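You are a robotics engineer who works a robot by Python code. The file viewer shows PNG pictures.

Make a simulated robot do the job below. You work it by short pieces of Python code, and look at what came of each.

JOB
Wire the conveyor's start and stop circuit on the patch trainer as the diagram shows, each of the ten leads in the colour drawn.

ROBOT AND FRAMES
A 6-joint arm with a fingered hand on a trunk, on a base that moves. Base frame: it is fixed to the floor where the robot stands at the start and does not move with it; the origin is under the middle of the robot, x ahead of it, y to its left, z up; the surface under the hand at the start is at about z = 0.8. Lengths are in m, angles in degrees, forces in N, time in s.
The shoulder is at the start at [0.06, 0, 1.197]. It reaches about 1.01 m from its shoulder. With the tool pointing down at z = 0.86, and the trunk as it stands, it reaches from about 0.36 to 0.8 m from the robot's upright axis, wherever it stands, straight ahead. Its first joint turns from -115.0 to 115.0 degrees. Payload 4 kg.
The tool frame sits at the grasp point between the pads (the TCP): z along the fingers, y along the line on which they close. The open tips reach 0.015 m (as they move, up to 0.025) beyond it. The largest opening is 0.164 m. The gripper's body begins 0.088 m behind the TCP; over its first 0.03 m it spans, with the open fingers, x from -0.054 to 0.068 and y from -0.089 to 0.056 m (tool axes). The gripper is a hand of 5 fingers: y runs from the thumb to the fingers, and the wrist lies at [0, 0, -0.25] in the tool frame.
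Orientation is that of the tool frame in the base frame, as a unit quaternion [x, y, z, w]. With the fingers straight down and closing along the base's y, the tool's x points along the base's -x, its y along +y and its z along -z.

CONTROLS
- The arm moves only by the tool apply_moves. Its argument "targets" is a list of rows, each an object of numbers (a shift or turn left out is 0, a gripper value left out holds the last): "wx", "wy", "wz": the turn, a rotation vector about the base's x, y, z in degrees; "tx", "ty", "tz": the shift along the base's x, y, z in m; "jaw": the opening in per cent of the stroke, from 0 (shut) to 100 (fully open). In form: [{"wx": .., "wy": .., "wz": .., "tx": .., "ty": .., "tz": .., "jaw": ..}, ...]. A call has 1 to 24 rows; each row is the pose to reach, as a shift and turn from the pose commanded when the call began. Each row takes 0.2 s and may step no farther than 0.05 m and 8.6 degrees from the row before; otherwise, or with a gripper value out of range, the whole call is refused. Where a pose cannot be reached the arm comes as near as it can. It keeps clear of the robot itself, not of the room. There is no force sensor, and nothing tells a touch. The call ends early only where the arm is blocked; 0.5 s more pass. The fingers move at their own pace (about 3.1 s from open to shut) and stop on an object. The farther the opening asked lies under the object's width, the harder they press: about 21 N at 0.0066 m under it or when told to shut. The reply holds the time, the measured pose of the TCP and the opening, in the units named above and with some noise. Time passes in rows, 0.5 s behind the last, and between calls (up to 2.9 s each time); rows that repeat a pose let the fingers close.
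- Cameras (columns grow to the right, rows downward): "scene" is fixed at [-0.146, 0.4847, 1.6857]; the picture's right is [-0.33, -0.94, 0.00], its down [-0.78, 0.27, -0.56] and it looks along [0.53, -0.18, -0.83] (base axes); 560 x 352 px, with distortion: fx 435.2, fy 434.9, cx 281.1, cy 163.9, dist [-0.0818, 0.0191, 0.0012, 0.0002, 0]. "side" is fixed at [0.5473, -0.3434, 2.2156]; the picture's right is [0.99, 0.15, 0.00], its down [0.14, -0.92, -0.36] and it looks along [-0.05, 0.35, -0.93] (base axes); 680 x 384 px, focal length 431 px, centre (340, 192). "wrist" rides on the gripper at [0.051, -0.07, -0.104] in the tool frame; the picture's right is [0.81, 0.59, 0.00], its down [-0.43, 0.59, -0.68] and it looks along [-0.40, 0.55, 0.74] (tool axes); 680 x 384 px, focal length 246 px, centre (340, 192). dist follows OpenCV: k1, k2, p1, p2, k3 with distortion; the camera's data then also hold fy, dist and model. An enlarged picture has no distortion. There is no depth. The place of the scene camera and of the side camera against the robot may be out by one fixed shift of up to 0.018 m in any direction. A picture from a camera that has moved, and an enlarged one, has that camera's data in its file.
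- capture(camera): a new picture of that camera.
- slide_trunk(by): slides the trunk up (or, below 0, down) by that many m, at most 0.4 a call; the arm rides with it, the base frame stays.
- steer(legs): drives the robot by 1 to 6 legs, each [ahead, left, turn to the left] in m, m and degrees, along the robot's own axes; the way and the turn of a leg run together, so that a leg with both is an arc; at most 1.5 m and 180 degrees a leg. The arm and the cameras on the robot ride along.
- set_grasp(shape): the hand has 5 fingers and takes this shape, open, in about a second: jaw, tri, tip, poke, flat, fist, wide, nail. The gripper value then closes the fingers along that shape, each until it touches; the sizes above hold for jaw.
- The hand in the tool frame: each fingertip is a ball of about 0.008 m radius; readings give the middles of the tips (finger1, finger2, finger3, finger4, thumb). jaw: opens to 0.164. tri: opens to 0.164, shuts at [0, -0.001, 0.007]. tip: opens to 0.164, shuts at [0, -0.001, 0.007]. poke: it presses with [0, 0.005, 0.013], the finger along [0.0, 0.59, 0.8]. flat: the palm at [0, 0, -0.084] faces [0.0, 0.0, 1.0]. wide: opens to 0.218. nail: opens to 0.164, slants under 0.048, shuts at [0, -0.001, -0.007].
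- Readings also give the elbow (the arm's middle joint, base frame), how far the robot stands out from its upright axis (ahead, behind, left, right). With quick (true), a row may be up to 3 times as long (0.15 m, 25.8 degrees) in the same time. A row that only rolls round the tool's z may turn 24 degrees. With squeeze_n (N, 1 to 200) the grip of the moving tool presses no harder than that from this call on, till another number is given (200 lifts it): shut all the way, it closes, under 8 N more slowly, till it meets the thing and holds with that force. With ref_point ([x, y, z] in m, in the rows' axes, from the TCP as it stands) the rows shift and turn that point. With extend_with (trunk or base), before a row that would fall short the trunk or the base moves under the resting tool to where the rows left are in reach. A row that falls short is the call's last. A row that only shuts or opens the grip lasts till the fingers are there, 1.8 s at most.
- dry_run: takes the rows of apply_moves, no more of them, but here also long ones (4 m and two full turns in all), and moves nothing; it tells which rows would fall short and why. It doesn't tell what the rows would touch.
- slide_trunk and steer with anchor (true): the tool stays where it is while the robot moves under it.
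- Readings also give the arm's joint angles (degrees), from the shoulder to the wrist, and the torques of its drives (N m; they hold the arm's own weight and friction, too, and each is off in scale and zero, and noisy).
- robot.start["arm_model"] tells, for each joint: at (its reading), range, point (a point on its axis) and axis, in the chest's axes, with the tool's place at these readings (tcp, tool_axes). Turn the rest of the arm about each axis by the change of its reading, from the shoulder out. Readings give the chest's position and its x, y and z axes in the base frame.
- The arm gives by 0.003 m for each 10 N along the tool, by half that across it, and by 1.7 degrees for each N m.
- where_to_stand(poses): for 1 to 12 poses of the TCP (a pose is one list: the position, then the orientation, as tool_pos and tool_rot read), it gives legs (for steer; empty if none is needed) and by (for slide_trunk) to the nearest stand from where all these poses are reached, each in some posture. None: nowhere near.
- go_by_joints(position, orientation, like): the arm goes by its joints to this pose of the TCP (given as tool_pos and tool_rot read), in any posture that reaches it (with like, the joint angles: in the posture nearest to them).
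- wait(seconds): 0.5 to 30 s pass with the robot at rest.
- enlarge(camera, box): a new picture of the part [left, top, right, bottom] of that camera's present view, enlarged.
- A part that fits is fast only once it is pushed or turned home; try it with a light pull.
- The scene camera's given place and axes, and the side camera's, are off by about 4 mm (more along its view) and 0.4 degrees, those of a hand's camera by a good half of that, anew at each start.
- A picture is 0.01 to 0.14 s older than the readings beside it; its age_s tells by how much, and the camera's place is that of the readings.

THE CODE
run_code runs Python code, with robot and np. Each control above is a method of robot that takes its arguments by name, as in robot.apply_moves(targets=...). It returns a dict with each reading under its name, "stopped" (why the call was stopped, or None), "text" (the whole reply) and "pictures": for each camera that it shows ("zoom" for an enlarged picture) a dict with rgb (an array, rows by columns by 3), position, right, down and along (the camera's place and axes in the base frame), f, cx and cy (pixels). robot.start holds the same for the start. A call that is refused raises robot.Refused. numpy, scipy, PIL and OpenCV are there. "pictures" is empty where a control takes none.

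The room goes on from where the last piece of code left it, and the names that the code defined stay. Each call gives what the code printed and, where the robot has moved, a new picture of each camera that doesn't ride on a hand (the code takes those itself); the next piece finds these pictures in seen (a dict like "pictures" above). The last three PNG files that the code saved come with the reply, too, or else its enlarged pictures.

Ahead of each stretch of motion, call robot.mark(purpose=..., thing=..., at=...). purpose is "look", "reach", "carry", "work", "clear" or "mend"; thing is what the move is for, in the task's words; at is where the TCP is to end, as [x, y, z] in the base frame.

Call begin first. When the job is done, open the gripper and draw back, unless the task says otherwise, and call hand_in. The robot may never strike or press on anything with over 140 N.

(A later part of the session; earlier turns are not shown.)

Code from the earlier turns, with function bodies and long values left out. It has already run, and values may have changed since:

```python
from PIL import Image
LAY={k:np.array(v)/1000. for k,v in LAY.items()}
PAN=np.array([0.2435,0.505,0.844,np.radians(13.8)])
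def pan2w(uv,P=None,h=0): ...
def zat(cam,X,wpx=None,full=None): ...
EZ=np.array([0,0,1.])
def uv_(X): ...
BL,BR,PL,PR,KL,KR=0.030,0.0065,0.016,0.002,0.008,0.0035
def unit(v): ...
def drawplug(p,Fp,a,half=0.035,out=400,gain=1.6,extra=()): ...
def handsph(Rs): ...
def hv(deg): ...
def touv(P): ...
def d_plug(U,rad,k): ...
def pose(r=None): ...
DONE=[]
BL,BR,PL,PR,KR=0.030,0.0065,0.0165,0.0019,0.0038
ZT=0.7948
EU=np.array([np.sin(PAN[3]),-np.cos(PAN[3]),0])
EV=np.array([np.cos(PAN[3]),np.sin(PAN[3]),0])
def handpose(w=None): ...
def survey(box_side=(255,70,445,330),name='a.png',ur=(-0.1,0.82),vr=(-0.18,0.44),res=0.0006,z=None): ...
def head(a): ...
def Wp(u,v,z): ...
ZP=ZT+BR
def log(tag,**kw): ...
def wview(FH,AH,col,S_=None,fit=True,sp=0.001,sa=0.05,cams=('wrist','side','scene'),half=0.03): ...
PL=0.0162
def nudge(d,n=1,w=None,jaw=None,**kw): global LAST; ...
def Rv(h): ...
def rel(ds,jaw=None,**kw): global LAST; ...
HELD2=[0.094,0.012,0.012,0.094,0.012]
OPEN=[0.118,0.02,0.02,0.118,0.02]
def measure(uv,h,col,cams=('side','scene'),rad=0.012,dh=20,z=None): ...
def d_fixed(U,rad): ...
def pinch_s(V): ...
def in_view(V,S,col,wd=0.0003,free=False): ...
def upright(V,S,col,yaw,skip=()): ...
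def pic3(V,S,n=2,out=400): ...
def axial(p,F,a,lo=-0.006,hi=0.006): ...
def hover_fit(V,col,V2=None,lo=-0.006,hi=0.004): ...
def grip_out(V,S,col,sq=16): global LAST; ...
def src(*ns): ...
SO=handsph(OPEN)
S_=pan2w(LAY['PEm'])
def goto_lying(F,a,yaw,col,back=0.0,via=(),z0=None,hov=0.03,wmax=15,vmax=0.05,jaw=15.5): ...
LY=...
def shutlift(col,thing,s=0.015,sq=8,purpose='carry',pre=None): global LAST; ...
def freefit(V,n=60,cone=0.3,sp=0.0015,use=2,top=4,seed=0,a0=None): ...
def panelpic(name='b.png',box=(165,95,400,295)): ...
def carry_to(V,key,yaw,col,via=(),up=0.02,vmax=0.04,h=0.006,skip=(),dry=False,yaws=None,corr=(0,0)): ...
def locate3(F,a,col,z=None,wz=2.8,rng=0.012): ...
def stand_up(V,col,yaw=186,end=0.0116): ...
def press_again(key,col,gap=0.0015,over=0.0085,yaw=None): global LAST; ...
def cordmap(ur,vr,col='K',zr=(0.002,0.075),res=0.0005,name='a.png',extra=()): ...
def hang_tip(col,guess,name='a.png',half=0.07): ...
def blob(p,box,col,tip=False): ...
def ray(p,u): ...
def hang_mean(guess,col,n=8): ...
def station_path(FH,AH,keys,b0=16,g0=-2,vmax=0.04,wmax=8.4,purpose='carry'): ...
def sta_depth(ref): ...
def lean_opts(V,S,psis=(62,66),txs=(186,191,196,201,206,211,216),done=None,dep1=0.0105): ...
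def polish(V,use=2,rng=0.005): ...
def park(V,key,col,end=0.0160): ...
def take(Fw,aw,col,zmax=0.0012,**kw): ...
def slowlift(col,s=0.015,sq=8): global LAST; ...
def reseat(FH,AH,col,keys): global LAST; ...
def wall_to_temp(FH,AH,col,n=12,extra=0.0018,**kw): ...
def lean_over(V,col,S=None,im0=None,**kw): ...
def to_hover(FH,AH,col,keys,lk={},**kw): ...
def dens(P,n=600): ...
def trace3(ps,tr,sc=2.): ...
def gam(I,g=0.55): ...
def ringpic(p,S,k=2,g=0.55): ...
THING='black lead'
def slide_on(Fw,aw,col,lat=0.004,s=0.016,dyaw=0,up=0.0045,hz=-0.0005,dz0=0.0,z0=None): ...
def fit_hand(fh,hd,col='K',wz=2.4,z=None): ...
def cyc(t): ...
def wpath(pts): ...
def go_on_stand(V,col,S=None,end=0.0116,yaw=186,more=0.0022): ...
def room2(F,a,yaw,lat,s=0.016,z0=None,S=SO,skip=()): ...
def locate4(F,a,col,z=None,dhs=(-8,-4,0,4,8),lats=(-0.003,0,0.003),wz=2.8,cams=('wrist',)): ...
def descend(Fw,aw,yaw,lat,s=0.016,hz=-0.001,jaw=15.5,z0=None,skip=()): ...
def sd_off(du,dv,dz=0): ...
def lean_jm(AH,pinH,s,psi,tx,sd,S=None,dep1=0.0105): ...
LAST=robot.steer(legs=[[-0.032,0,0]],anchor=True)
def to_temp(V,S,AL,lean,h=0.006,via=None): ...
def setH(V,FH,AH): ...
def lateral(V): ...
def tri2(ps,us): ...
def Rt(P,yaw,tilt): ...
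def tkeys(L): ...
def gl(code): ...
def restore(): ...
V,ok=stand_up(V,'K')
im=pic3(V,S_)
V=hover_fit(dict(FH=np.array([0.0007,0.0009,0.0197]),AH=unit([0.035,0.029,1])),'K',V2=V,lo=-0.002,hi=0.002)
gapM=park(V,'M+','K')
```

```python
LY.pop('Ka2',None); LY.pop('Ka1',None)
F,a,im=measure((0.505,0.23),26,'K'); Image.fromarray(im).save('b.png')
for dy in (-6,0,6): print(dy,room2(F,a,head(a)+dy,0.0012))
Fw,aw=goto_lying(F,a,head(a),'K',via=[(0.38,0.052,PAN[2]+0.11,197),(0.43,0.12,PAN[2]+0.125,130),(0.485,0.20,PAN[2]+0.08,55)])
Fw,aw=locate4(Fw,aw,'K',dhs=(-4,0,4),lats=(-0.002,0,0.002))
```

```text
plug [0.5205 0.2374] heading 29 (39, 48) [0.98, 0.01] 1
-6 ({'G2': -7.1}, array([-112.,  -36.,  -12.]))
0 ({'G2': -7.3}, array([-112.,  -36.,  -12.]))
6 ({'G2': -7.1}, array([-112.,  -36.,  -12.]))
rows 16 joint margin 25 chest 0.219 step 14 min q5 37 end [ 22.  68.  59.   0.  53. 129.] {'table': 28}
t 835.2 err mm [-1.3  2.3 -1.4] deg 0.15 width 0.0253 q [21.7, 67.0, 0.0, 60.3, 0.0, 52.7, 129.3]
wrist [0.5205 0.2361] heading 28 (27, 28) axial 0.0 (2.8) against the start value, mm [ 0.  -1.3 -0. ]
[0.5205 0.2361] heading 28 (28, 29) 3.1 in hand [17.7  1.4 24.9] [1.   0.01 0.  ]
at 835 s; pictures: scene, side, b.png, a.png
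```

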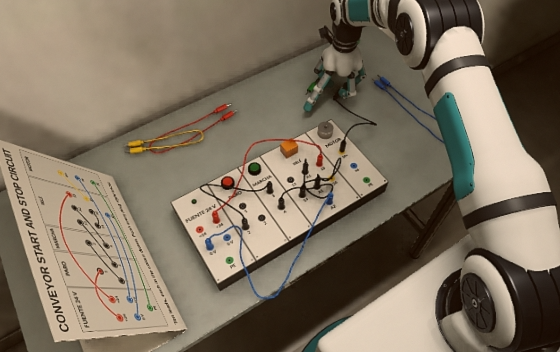

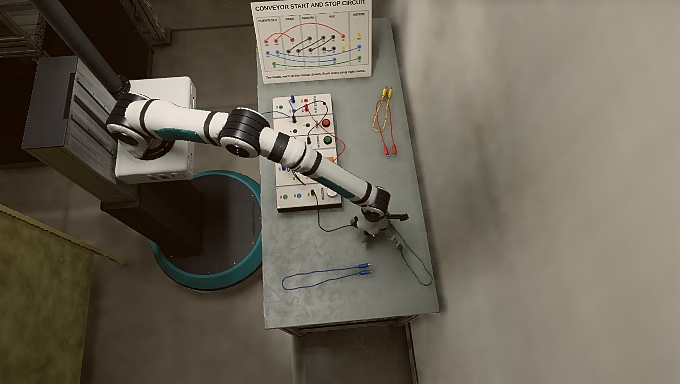

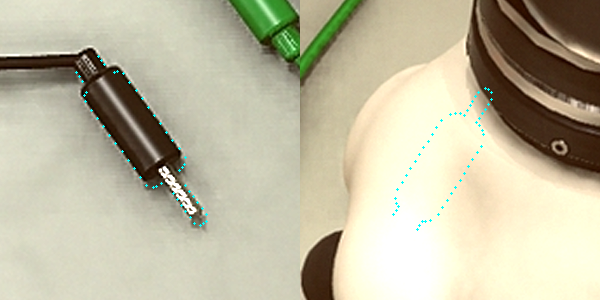

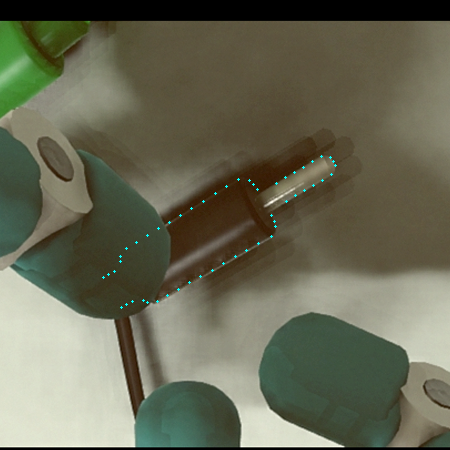

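```python
Fg,ag=locate4(Wp(0.457,0.255,ZP),hv(-153),'G',dhs=(-3,0,3),lats=(-0.002,0,0.002)); LY['G2']=(tuple(uv_(Fg)[:2]),head(ag))
def dl2(P,R,Fn,an,S=SO):
    X=S[:,:3]@R.T+P; out=[]
    for s0,s1,r in ((0,BL,BR),(BL,BL+KL,0.00375)):
        t=(Fn-X)@an; rad=np.linalg.norm(X-(Fn-t[:,None]*an),axis=1); d=np.hypot(np.maximum(rad-r,0),np.maximum(np.maximum(s0-t,t-s1),0))-S[:,3]; out.append((round(d.min()*1000,1),np.round(S[d.argmin(),:3]*1000).tolist()))
    return out
for dy in (-14,-10,-5,0,10):
    for lat in (0.001,0.006):
        Rp=Rv(head(aw)+dy); P0=Fw-0.015*aw+lat*Rp[:,1]; P0[2]=ZT+0.0005; print(dy,lat,dl2(P0,Rp,Fg,ag))
```

```text
[0.4593 0.2581] heading -152 (21, 23) 1.8 in hand [-25.3 -47.4  24.7] [-1.   -0.01 -0.  ]
-14 0.001 [(np.float64(1.1), [-0.0, -40.0, -13.0]), (np.float64(0.2), [-0.0, -40.0, -13.0])]
-14 0.006 [(np.float64(3.6), [-0.0, -40.0, -13.0]), (np.float64(4.5), [-0.0, -40.0, -13.0])]
-10 0.001 [(np.float64(-1.2), [-0.0, -40.0, -13.0]), (np.float64(-0.3), [-0.0, -40.0, -13.0])]
-10 0.006 [(np.float64(2.1), [-0.0, -40.0, -13.0]), (np.float64(4.0), [-0.0, -40.0, -13.0])]
-5 0.001 [(np.float64(-3.2), [-0.0, -40.0, -13.0]), (np.float64(-0.7), [-0.0, -40.0, -13.0])]
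-5 0.006 [(np.float64(1.0), [-0.0, -40.0, -13.0]), (np.float64(3.7), [-0.0, -40.0, -13.0])]
0 0.001 [(np.float64(-3.6), [-0.0, -40.0, -13.0]), (np.float64(-0.7), [-0.0, -40.0, -13.0])]
0 0.006 [(np.float64(0.8), [-0.0, -40.0, -13.0]), (np.float64(3.6), [-0.0, -40.0, -13.0])]
10 0.001 [(np.float64(-3.1), [-0.0, -40.0, -13.0]), (np.float64(2.9), [-0.0, -40.0, -13.0])]
10 0.006 [(np.float64(1.2), [-0.0, -40.0, -13.0]), (np.float64(5.9), [-0.0, -40.0, -13.0])]
at 835 s; pictures: a.png
```

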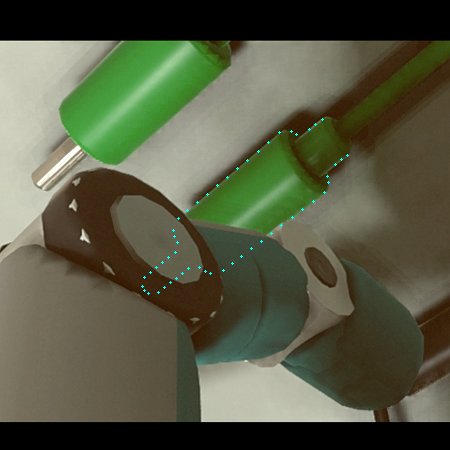

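```python
def grab(Fw,aw,col,dyaw=0,lat=0.0012,s=0.0155,hz=-0.002,jaw=15.5,z0=None):
    z0=ZT if z0 is None else z0
    if not descend(Fw,aw,head(aw)+dyaw,lat,s=s,hz=hz,jaw=jaw,z0=z0): return None,None
    Fn,an=locate4(Fw,aw,col,z=z0+BR,dhs=(-3,0,3),lats=(-0.002,0,0.002)); ph,R=handpose(); c=R.T@(Fn-s*an-ph)
    if not(abs(c[0])<0.0025 and abs(c[1])<0.0075 and ph[2]-z0<0.0011): print('look first',np.round(c*1000,1)); return None,None
    FH,AH,im=shutlift(col,THING,0.016); Image.fromarray(gam(im,0.8)).save('b.png'); return FH,AH
FH,AH=grab(Fw,aw,'K',dyaw=-7,lat=0.0055)
```

```text
rows 6 joint margin 29 chest 0.358 step 3 min q5 50 end [ 22.  71.  59.   0.  50. 137.] {'table': -6}
t 836.7 err mm [4.1 0.3 4.3] deg 0.42 width 0.0253 q [22.2, 70.5, 0.0, 58.5, 0.4, 51.1, 135.7]
hand over surface 0.4 [ 1.9 -0.3  2.4] torques [-29.76, -0.63, -6.61] [-27.46, -0.94, -6.08]
[0.5207 0.2365] heading 29 (34, 43) 4.4 in hand [14.3 -6.3 -6.2] [ 0.99 -0.13 -0.  ]
shut 0.0121 837.6
lifted tips R [98.7 13.6 13.4 98.9 12.3] z [ 3.2 -8.3 -7.7  2.6 -7.6] az [ -18.   56.  127. -161.  -90.] tq [0.02, -28.86, -1.08, -7.24, 0.07, -0.04, 0.07]
0.0125
front [14.7 -0.9 -6. ] axis [ 1.    -0.027 -0.009] psi -1 (29, 29) ['T s=14.2 d=11.9', 'f2 s=7.4 d=12.2', 'f3 s=23.0 d=11.2'] off chord 1.8 | tip [0.5381 0.2377] -11.2 over panel tilt 90.3
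at 839 s; pictures: scene, side, a.png, b.png
```

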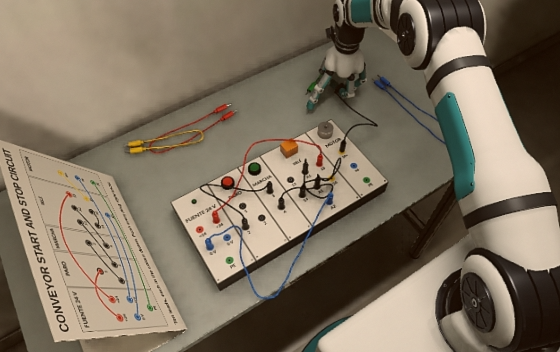

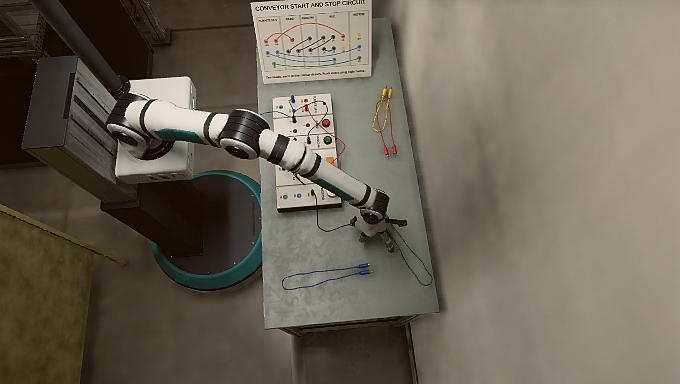

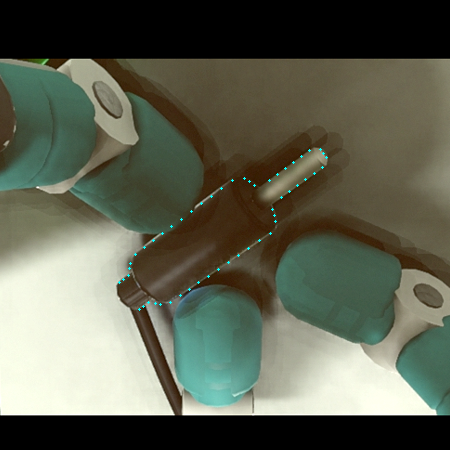

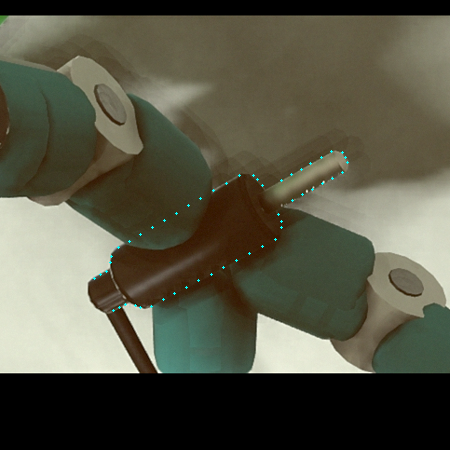

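```python
V=to_hover(FH,AH,'K',[(0.512,0.215,PAN[2]+0.04,28,0),(0.53,0.14,PAN[2]+0.125,80,0),(0.555,0.02,PAN[2]+0.135,150,0),(0.55,-0.045,PAN[2]+0.08,180,5),(0.515,-0.062,0.88,182,10)]); print(V.get('hover'))
```

```text
rows 26 joint margin 14 chest 0.142 step 30 min q5 14 end [ 21.  35. 133. -74.  15.  51.] {'panel': 4, 'table': 1}
t 845.2 err mm [0.2 0.6 0.4] deg 0.33 width 0.0126 q [21.8, 34.1, 0.0, 132.9, -69.6, 14.7, 46.2]
front [14.5 -1.1 -6.4] axis [ 0.999 -0.013 -0.049] psi -3 (29, 30) ['T s=14.3 d=13.7', 'f2 s=6.1 d=12.9', 'f3 s=22.5 d=11.9'] off chord 2.4 | tip [ 0.4201 -0.0671] -6.0 over panel tilt 77.1
no sockets seen
tip [ 0.4201 -0.0671] 6.0 under the top
rows 9 joint margin 14 chest 0.147 step 9 min q5 13 end [ 24.  31. 132. -21.  15.  -4.] {'panel': 0, 'table': 1}
t 847.4 err mm [-1.1 -0.9  0.6] deg 0.37 width 0.0113 q [24.5, 30.3, 0.0, 132.2, -21.6, 15.2, -3.6]
wrist tied to ['PEm', '24'] shift [-0.7 -0.8 -1.1] [ 0.02  0.   -0.06] rms 0.3
front [6.6 0.1 2.1] axis [0.677 0.095 0.73 ] psi 47 (28, 30) ['T s=12.8 d=11.7', 'f2 s=4.3 d=14.0', 'f3 s=16.2 d=12.4'] off chord -0.7 | tip [ 0.416  -0.0678] -3.7 over panel tilt 36.9
1.2 psi 62 tool x 201 jm 8 {'panel': 1, 'table': 1}
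1.1 psi 62 tool x 197 jm 9 {'panel': 1, 'table': 1}
rows 9 joint margin 7 chest 0.126 step 21 min q5 15 end [  2.  31. 139. -91.  27.  66.] {'panel': 11, 'table': 17}
t 849.7 err mm [ 0.2  1.8 -0.2] deg 0.02 width 0.0101 q [2.8, 30.1, 0.0, 139.5, -91.0, 27.0, 65.1]
wrist tied to ['PEm', '13'] shift [-1.  -0.2  0. ] [ 0.02 -0.   -0.01] rms 0.1
front [ 7.  -0.2  1.4] axis [0.697 0.08  0.713] psi 45 (33, 34) ['T s=12.3 d=11.5', 'f2 s=6.0 d=13.6', 'f3 s=16.2 d=12.8'] off chord -0.4 | tip [ 0.3716 -0.0539] 5.5 over panel tilt 15.7
front [ 8.  -1.6 -0.5] axis [0.719 0.059 0.692] psi 44 ((46, 52), 'axial 0.0 (6.0)') ['T s=11.3 d=10.2', 'f2 s=5.3 d=13.7', 'f3 s=15.9 d=14.3'] off chord -1.8 | tip [ 0.37   -0.0563] 6.8 over panel tilt 17.3
True
at 850 s; pictures: scene, side, b.png, a.png
```

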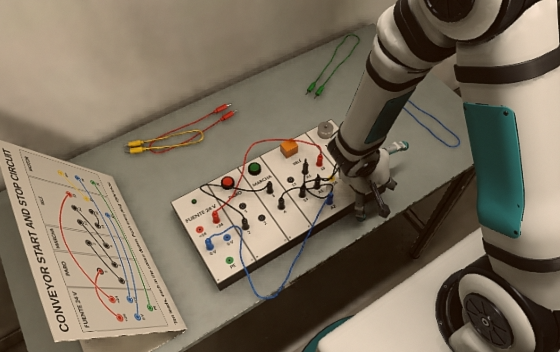

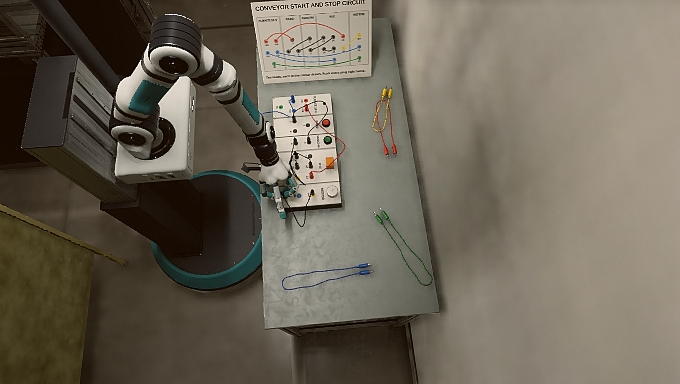

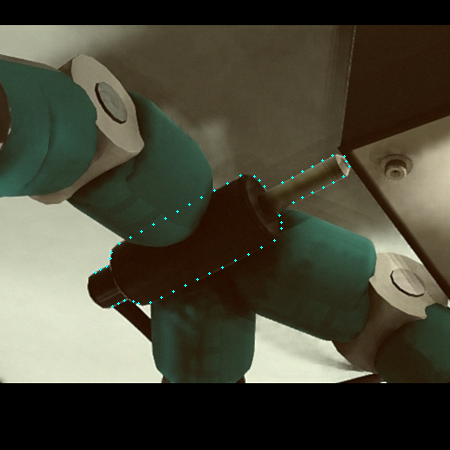

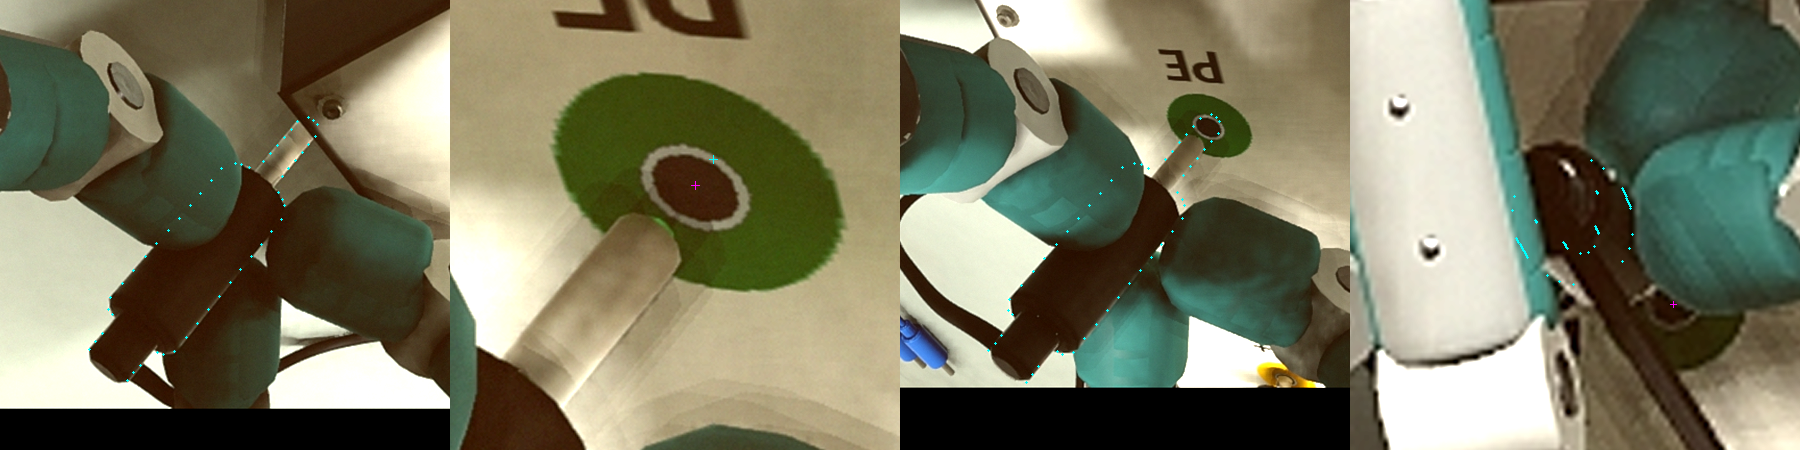

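```python
V3=freefit(V,n=50,cone=0.2,sp=0.0012,use=2,a0=V['R']@unit([0.5,0.2,0.84]),top=5)
Image.fromarray(np.hstack([gam(drawplug(p,V3['F'],V3['a'],0.033,600,1.5),0.6) for p in V3['L'][:3]])).save('a.png'); log('now')
```

```text
front [4.7 2.  4.1] axis [0.725 0.052 0.687] psi 43 (56, 60) ['T s=12.2 d=15.2', 'f2 s=6.3 d=14.6', 'f3 s=17.0 d=9.6'] off chord 2.9 | tip [ 0.3735 -0.0514] 4.3 over panel tilt 17.7
front [5.5 0.5 1.8] axis [0.56  0.181 0.808] psi 54 (55, 62) ['T s=13.3 d=10.9', 'f2 s=5.7 d=13.7', 'f3 s=13.7 d=13.8'] off chord -1.2 | tip [ 0.3747 -0.0503] 5.5 over panel tilt 10.6
front [5.5 0.5 1.8] axis [0.56  0.181 0.808] psi 54 (55, 62) ['T s=13.3 d=10.9', 'f2 s=5.7 d=13.7', 'f3 s=13.7 d=13.8'] off chord -1.2 | tip [ 0.3747 -0.0502] 5.5 over panel tilt 10.6
front [5.5 0.5 1.8] axis [0.56  0.181 0.808] psi 54 (55, 62) ['T s=13.2 d=10.8', 'f2 s=5.6 d=13.7', 'f3 s=13.7 d=13.8'] off chord -1.2 | tip [ 0.3747 -0.0503] 5.5 over panel tilt 10.6
front [4.8 0.9 2.2] axis [0.535 0.195 0.822] psi 55 (54, 63) ['T s=13.4 d=11.2', 'f2 s=5.7 d=13.8', 'f3 s=13.3 d=13.5'] off chord -0.8 | tip [ 0.3757 -0.0492] 5.5 over panel tilt 10.5
now tips R [95.4 13.  13.1 94.6 12.4] z [ 3.7 -9.  -8.3  5.2 -8.4] az [ -18.   53.  125. -162.  -86.] tq [-0.55, -16.1, -0.63, -1.72, -0.12, 0.48, 0.07]
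at 850 s; pictures: a.png
```

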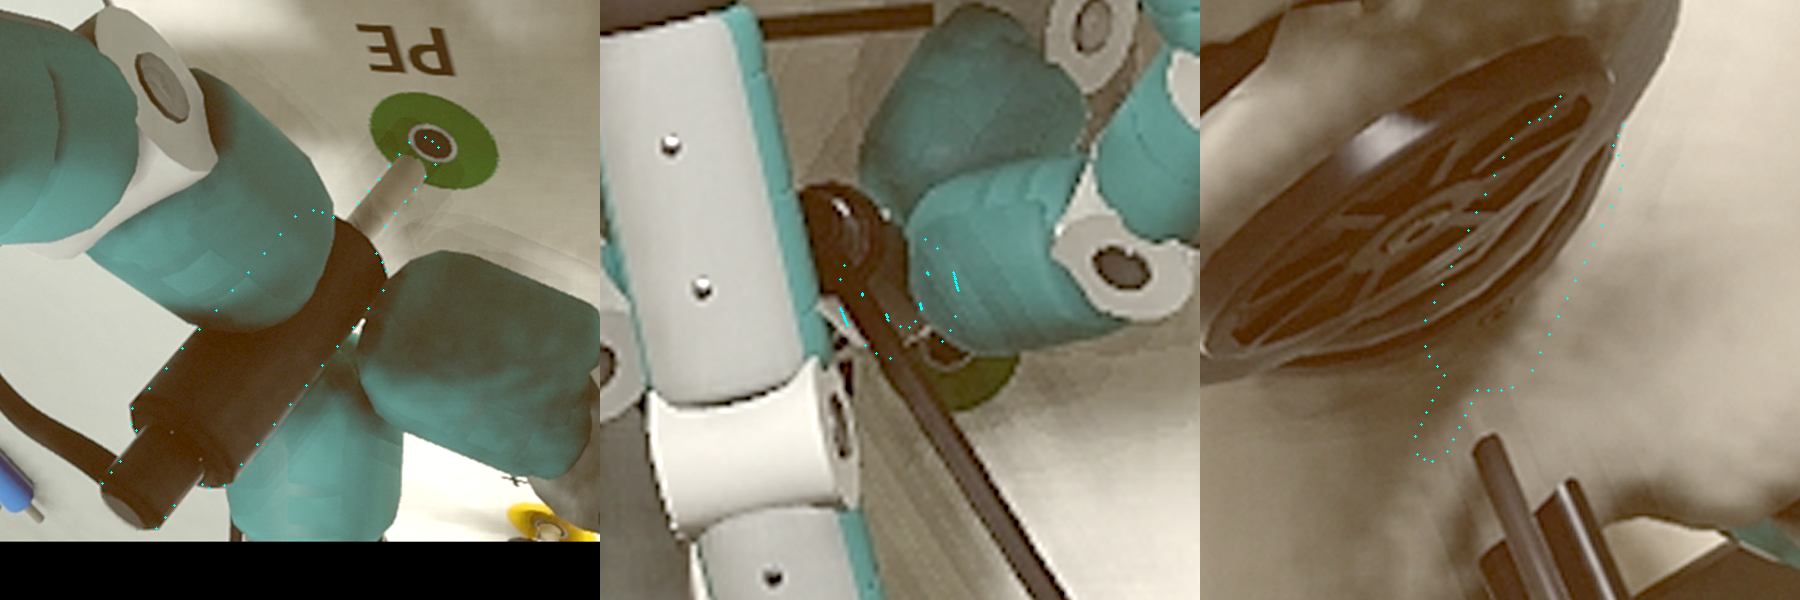

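```python
V3=setH(V,[0.0051,0.0007,0.002],[0.547,0.188,0.815])
Image.fromarray(np.hstack([gam(drawplug(p,V3['F'],V3['a'],0.033,600,1.5),0.6) for p in V3['L'][:2]])).save('a.png')
print(np.round([V3['a']@EU,V3['a']@EV,V3['a'][2]],3), pinch_s(V3))
ph,R=V['ph'],V['R']; Sp=handsph(HELD2); U=touv(Sp[:,:3]@R.T+ph); o=d_fixed(U,Sp[:,3]); print({k:(round(v.min()*1000,1),np.round(Sp[v.argmin(),:3]*1000).tolist()) for k,v in o.items() if v.min()<0.03}); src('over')
```

```text
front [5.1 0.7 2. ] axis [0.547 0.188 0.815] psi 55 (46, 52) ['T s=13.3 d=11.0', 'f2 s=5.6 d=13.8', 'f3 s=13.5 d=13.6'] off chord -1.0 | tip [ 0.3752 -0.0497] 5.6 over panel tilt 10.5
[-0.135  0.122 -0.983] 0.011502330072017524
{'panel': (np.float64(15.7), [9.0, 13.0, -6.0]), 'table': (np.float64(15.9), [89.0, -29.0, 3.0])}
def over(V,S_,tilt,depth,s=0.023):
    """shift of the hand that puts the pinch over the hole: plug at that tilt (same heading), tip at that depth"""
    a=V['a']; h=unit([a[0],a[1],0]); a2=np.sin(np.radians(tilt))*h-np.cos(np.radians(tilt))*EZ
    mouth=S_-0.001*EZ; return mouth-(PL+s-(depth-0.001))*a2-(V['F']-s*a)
at 850 s; pictures: a.png
```

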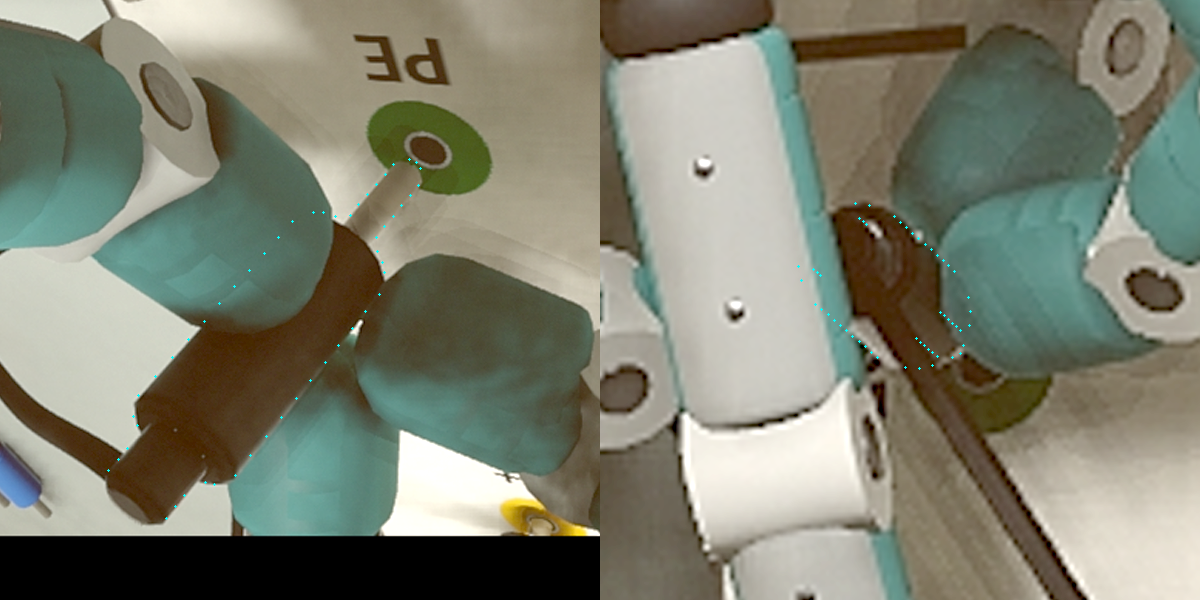

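```python
V=lateral(V3)
V,ok=stand_up(V,'K',end=0.0104); print(ok)
Image.fromarray(gam(robot.capture(camera='wrist')['pictures']['wrist']['rgb'],0.7)).resize((1020,576),Image.LANCZOS).save('c.png')
```

```text
front [5.3 0.7 2.1] axis [0.549 0.188 0.815] psi 55 (35, 38) ['T s=13.4 d=11.0', 'f2 s=5.8 d=13.7', 'f3 s=13.6 d=13.7'] off chord -1.1 | tip [ 0.3751 -0.0498] 5.4 over panel tilt 10.5
t 851.4 width 0.0105 
wrist tied to ['PEm', '13'] shift [-0.5  0.4  0.3] [-0.01  0.01  0.03] rms 0.1
front [4.7 0.9 2.1] axis [0.55  0.206 0.81 ] psi 54 (31, 33) ['T s=13.4 d=11.1', 'f2 s=5.3 d=13.9', 'f3 s=12.4 d=12.9'] off chord -0.3 | tip [ 0.3755 -0.0467] -3.5 over panel tilt 11.7
t 852.9 width 0.0094 
wrist tied to ['PEm', '13'] shift [-2.   0.1  0.2] [0.02 0.   0.  ] rms 0.0
front [ 3.7 -0.7  1.6] axis [0.546 0.057 0.836] psi 57 (26, 27) ['T s=9.9 d=11.7', 'f2 s=6.9 d=13.5', 'f3 s=13.9 d=11.8'] off chord -0.8 | tip [ 0.3756 -0.0471] -6.4 over panel tilt 4.5
look first
False
at 853 s; pictures: scene, side, a.png, c.png
```

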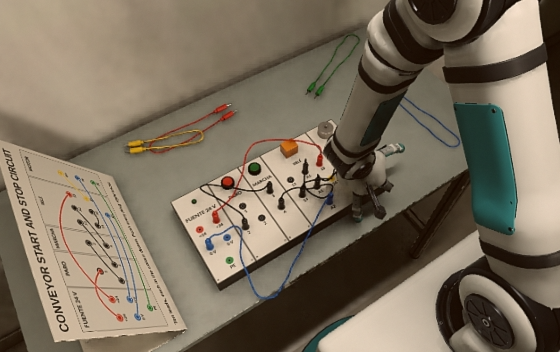

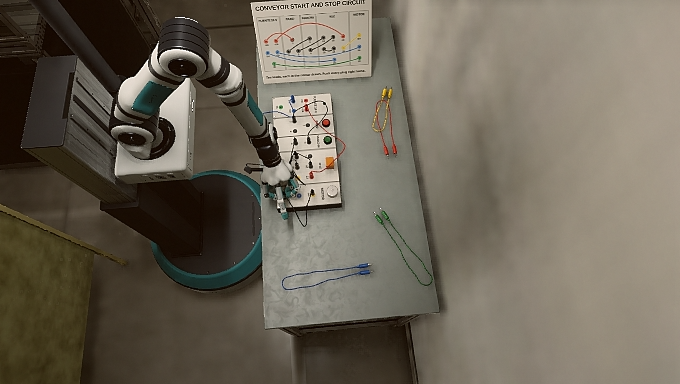

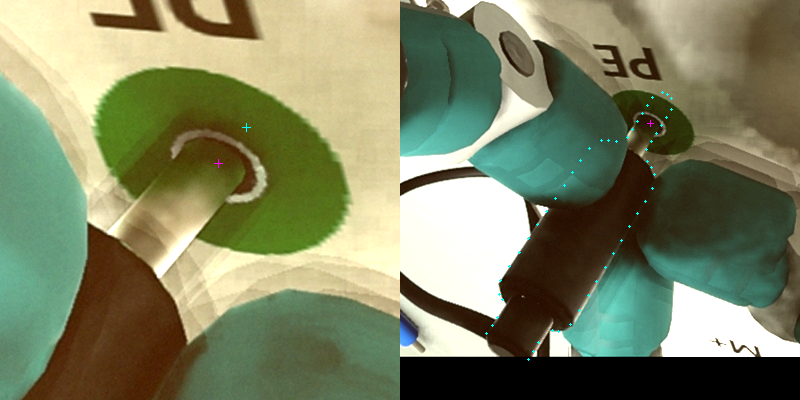

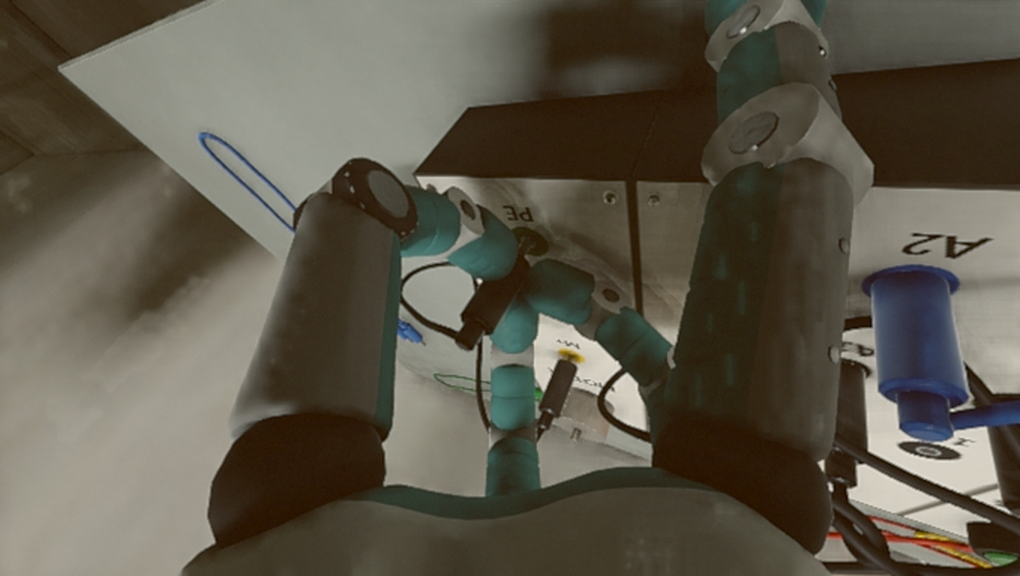

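```python
ph,R=V['ph'],V['R']; Sp=handsph(HELD2); U=touv(Sp[:,:3]@R.T+ph); o=d_fixed(U,Sp[:,3]); print({k:(round(v.min()*1000,1),np.round(Sp[v.argmin(),:3]*1000).tolist()) for k,v in o.items() if v.min()<0.03})
print(np.round([V['a']@EU,V['a']@EV,V['a'][2]],3), pinch_s(V), np.round((np.array(LAST['fingertips'])[:,-1]-PAN[2])*1000,1) if np.ndim(LAST['fingertips'])==2 else LAST['fingertips']); log('now'); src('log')
Image.fromarray(np.hstack([gam(drawplug(p,V['F'],V['a'],0.033,600,1.5),0.6) for p in V['L'][:2]])).save('a.png')
```

```text
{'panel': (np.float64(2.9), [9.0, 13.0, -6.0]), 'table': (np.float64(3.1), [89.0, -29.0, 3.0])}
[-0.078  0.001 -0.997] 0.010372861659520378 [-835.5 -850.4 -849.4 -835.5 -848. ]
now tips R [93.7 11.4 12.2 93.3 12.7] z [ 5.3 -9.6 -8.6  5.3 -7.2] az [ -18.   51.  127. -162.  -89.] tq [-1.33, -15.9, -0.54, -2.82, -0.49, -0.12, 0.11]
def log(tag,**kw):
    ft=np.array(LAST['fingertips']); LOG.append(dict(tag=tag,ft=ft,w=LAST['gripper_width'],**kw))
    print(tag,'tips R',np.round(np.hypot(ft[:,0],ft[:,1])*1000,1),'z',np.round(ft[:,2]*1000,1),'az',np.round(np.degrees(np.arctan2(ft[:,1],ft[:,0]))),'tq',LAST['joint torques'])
at 853 s; pictures: a.png
```

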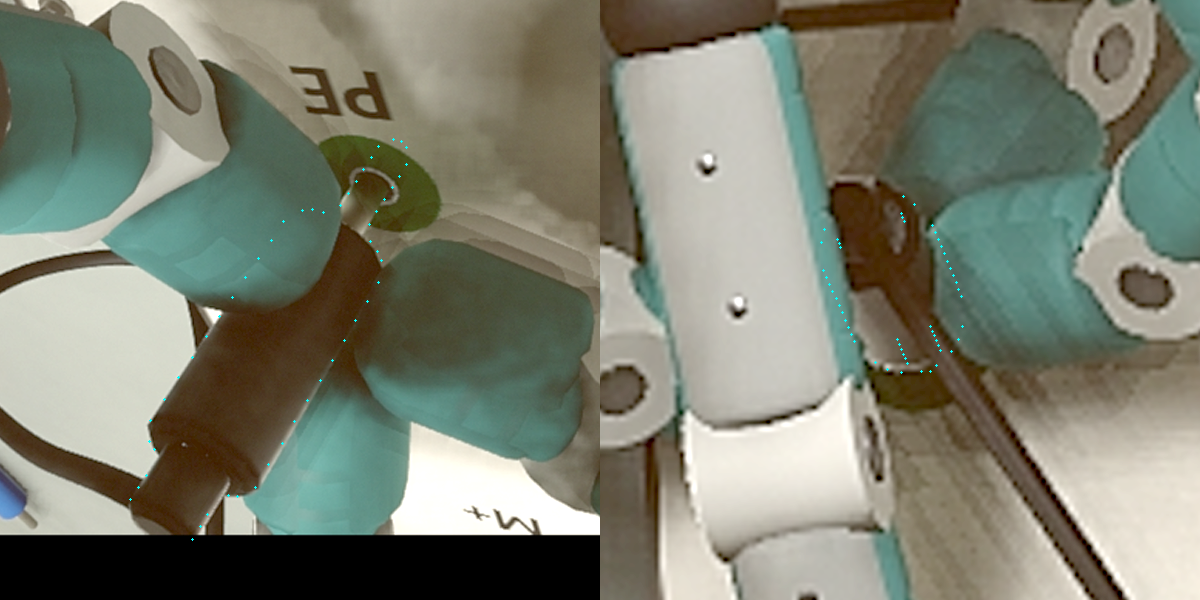

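```python
d=-0.0024*EU; rel([d*0.6+0.0003*EZ,d,d-0.0015*EZ,d-0.003*EZ],jaw=0,squeeze_n=16)
V=in_view(V,S_,'K'); Image.fromarray(pic3(V,S_,2)).save('b.png'); dep=PAN[2]-(V['F']+PL*V['a'])[2]; ok=False
if dep>0.0072 and V['q'][0]>=13:
    V2=upright(V,S_,'K',186)
    if V2 is not None: V=V2; ok=True; Image.fromarray(pic3(V,S_,3)).save('a.png')
print(ok); Image.fromarray(gam(robot.capture(camera='wrist')['pictures']['wrist']['rgb'],0.7)).resize((1020,576),Image.LANCZOS).save('c.png')
```

```text
t 853.8 width 0.009 
wrist tied to ['13'] shift [-0.3  0.2 -0.4] [-0.    0.01  0.01] rms 0.0
front [ 2.4 -0.7  1.6] axis [0.481 0.044 0.876] psi 61 (23, 24) ['T s=9.3 d=11.8', 'f2 s=7.1 d=13.8', 'f3 s=13.1 d=11.1'] off chord -0.6 | tip [ 0.3757 -0.0469] -7.6 over panel tilt 0.8
rows 9 joint margin 10 chest 0.139 step 23 min q5 16 end [ 19.  29. 130.   0.  20. -25.] {'panel': 0, 'table': 5, 'A2': 29, 'A1l': 27, 'M+': 28}
t 856.1 err mm [ 2.8 -1.2 -2.1] deg 0.51 width 0.0253 q [19.2, 29.1, 0.0, 130.4, 0.9, 20.2, -26.4]
wrist tied to ['24'] shift [-0.9 -0.  -0.8] [-0.    0.02  0.  ] rms 0.0
front [-0.7 -1.6 16.2] axis [0.026 0.008 1.   ] psi 88 (27, 28) ['T s=24.7 d=19.0', 'f2 s=23.9 d=22.2', 'f3 s=23.7 d=20.6'] off chord -5.0 | tip [ 0.3761 -0.0471] -8.7 over panel tilt 1.9
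True
at 856 s; pictures: scene, side, b.png, a.png, c.png
```

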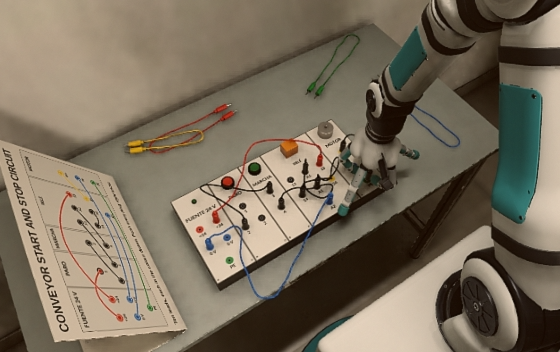

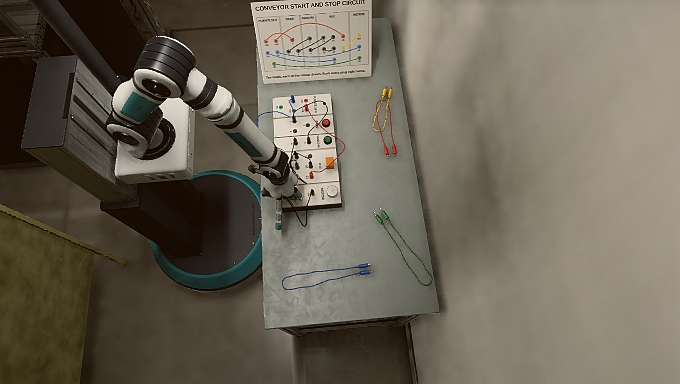

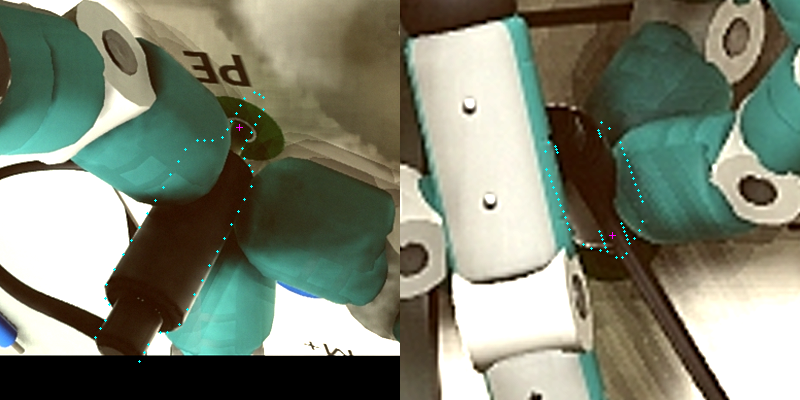

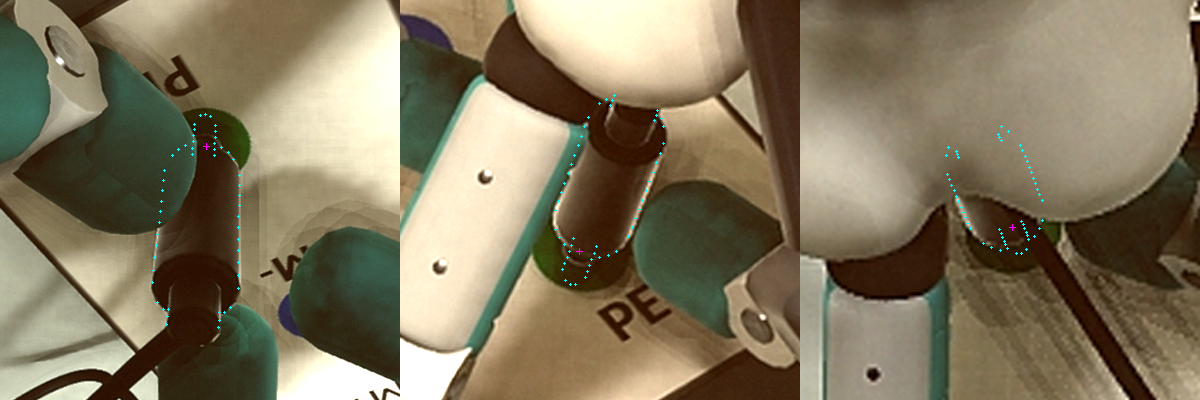

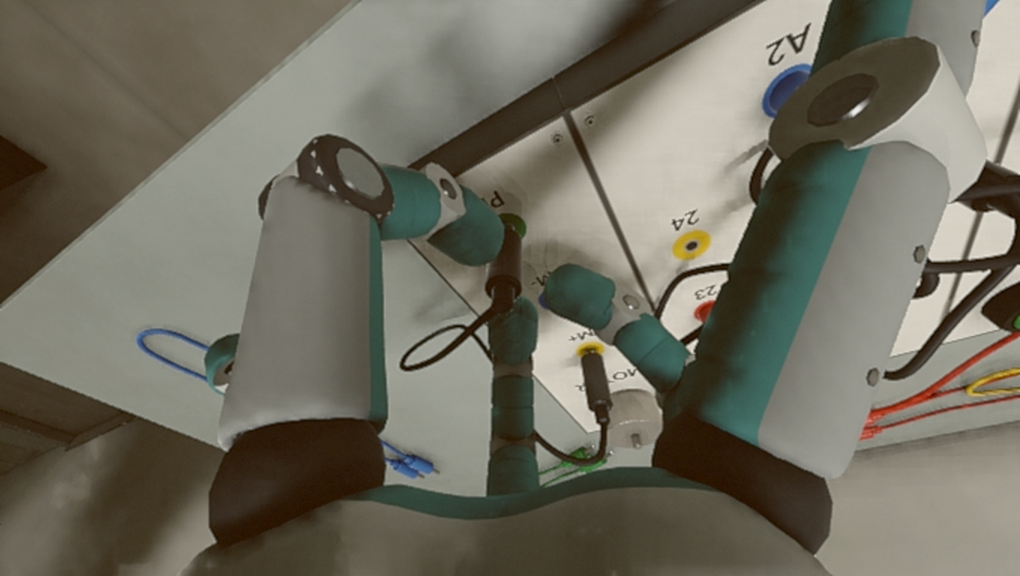

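```python
def ins_clear(key,yaws,zs=(0.0165,0.022,0.03,0.04,0.05,0.06),done=None,shapes=None):
    S=pan2w(LAY[key]); done=[k for k in (DONE if done is None else done) if k!=key]
    for y in yaws:
        out=[]
        for nm,Rs in (shapes or (('held',HELD2),('open',OPEN))):
            Sp=handsph(Rs); w={}
            for z in zs:
                U=touv(Sp[:,:3]@Rv(y).T+S+z*EZ); o=d_fixed(U,Sp[:,3])
                for k in done: o[k]=d_plug(U,Sp[:,3],k)
                for k,v in o.items():
                    if v.min()<w.get(k,(9,))[0]: w[k]=(v.min(),Sp[v.argmin(),:3])
            out.append((nm,{k:(round(float(v[0])*1000,1),np.round(v[1]*1000).astype(int).tolist()) for k,v in w.items() if v[0]<0.008}))
        print(y,out)
ins_clear('13',(150,153,155,157,160)); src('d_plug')
X0=Wp(0.24,0.03,PAN[2]+0.03); Image.fromarray(gam(zat('scene',X0)['rgb'],0.8)).resize((1120,700),Image.LANCZOS).save('a.png'); Image.fromarray(gam(zat('side',X0)['rgb'],0.8)).resize((1360,768),Image.LANCZOS).save('b.png')
```

```text
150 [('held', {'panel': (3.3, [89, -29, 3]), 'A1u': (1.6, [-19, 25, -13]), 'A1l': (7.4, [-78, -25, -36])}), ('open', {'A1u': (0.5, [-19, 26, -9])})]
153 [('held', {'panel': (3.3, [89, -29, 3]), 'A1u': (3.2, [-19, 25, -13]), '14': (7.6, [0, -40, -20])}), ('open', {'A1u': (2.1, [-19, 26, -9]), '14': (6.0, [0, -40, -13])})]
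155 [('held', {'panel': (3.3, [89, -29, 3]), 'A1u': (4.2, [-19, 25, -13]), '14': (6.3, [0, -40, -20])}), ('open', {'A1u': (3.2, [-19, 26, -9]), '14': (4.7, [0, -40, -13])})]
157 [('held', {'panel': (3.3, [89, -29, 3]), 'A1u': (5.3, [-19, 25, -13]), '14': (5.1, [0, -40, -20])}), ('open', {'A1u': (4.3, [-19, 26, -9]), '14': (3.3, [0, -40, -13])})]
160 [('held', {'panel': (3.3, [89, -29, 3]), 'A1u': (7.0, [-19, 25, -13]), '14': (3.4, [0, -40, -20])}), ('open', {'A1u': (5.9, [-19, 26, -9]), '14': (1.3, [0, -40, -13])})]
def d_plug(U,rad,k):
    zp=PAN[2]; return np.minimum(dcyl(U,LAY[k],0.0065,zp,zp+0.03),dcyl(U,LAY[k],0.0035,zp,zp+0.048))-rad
at 856 s; pictures: a.png, b.png
```

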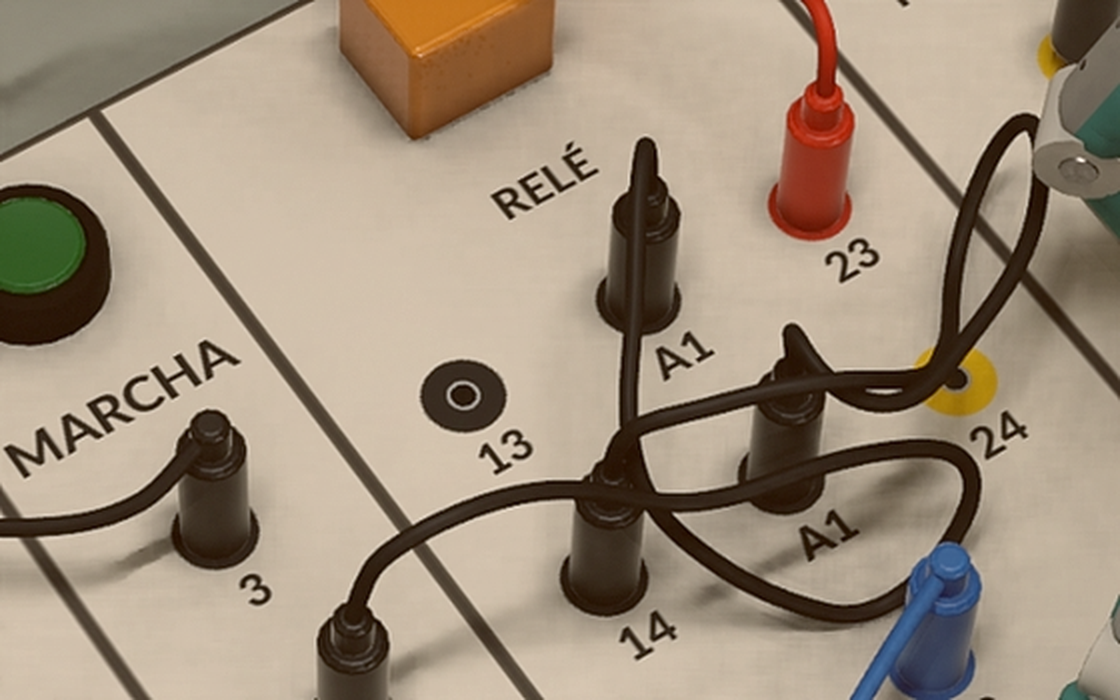

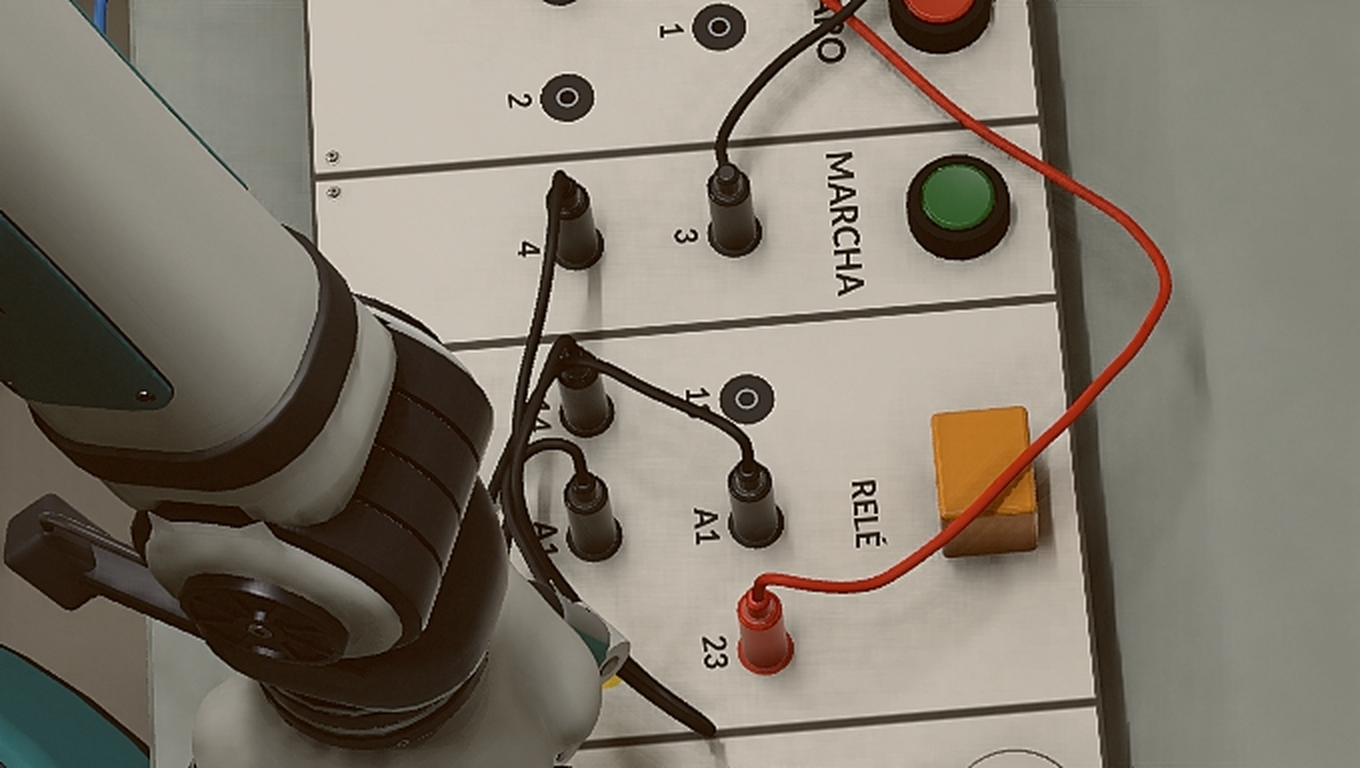

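```python
def grip_out(V,S,col,sq=16):
    global LAST
    P=V['F']-0.0262*V['a']; d=P-(V['ph']+V['R']@np.array([0,0,-0.007])); print('centre',np.round(d*1000,1)); r=dict(tx=float(d[0]),ty=float(d[1]),tz=float(d[2]))
    LAST=robot.apply_moves(targets=[dict(r,jaw=15),dict(r,jaw=0)],squeeze_n=sq); print('shut',LAST['clock'],LAST['gripper_width'])
    robot.mark(purpose='carry',thing=THING,at=list(map(float,pose()[0]+0.02*EZ)))
    nudge((PL-(V['F']-S)[2]+0.008)*EZ,4)
    a=unit([0.02,0.015,1]); V2=wview(np.array([0,0,-0.007])+0.0265*a,a,col,fit=False,cams=('wrist','scene','side')); out=[]
    for s in (0.0265,0.0235):
        out.append(hover_fit(dict(FH=np.array([0.0002,0.0003,-0.007])+s*a,AH=a),col,V2=dict(V2,F=V2['ph']+V2['R']@(np.array([0.0002,0.0003,-0.007])+s*a)),lo=-0.004,hi=0.003))
    return max(out,key=lambda v:v['q'][0]+2*axial(v['L'][0],v['F'],v['a'],-0.0003,0.0004)[1])
V=grip_out(V,S_,'K'); Image.fromarray(pic3(V,S_)).save('b.png')
if V['q'][0]>=16 and abs(V['FH'][2]-0.0195)<0.004:
    V=carry_to(V,'13',156,'K',via=[(0.372,-0.043,0.085),(0.33,-0.005,0.14),(0.26,0.04,0.145),(0.2315,0.047,0.10),(0.2306,0.047,0.075)],yaws=[185,173,160,156,156])
    panelpic('c.png',(225,110,375,230))
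```

```text
centre [-1.3 -1.9  2.9]
shut 858.4 0.0101
t 860.3 width 0.0102 
wrist tied to ['PEm', '24'] shift [-0.8 -0.5 -0.4] [ 0.03  0.   -0.08] rms 0.3
front [ 0.8  0.5 18.3] axis [0.015 0.006 1.   ] psi 89 ((22, 22), 'axial 0.0 4.0') ['T s=27.8 d=12.0', 'f2 s=26.3 d=11.9', 'f3 s=26.8 d=12.1'] off chord -4.0 | tip [ 0.377 -0.048] 9.7 over panel tilt 1.2
front [ 0.8  0.6 18.4] axis [0.016 0.007 1.   ] psi 89 ((22, 23), 'axial 0.2 4.0') ['T s=27.8 d=12.0', 'f2 s=26.4 d=11.9', 'f3 s=26.8 d=12.1'] off chord -4.0 | tip [ 0.377  -0.0479] 9.7 over panel tilt 1.3
rows 11 joint margin 15 chest 0.147 step 11 min q5 25 end [ -3.  34. 118.   0.  29.  26.] {'panel': 27, '4': 30, 'A1u': 7, 'A2': 27, 'A1l': 19, '14': 9, '3': 23}
t 862.9 err mm [0.8 0.5 0.6] deg 0.45 width 0.0102 q [-2.5, 32.8, 0.0, 118.0, 0.1, 29.3, 26.6]
wrist tied to ['13'] shift [-1.  -0.5 -0.2] [-0.01  0.01 -0.01] rms 0.0
front [ 0.9  0.9 17.6] axis [0.007 0.003 1.   ] psi 90 ((22, 23), 'axial -0.2 4.4') ['T s=27.1 d=12.4', 'f2 s=25.8 d=11.3', 'f3 s=26.1 d=12.0'] off chord -4.5 | tip [0.2287 0.0462] 6.5 over panel tilt 0.3
tip off the hole [-1.9 -0.9  6.5]
at 863 s; pictures: scene, side, b.png, a.png, c.png
```

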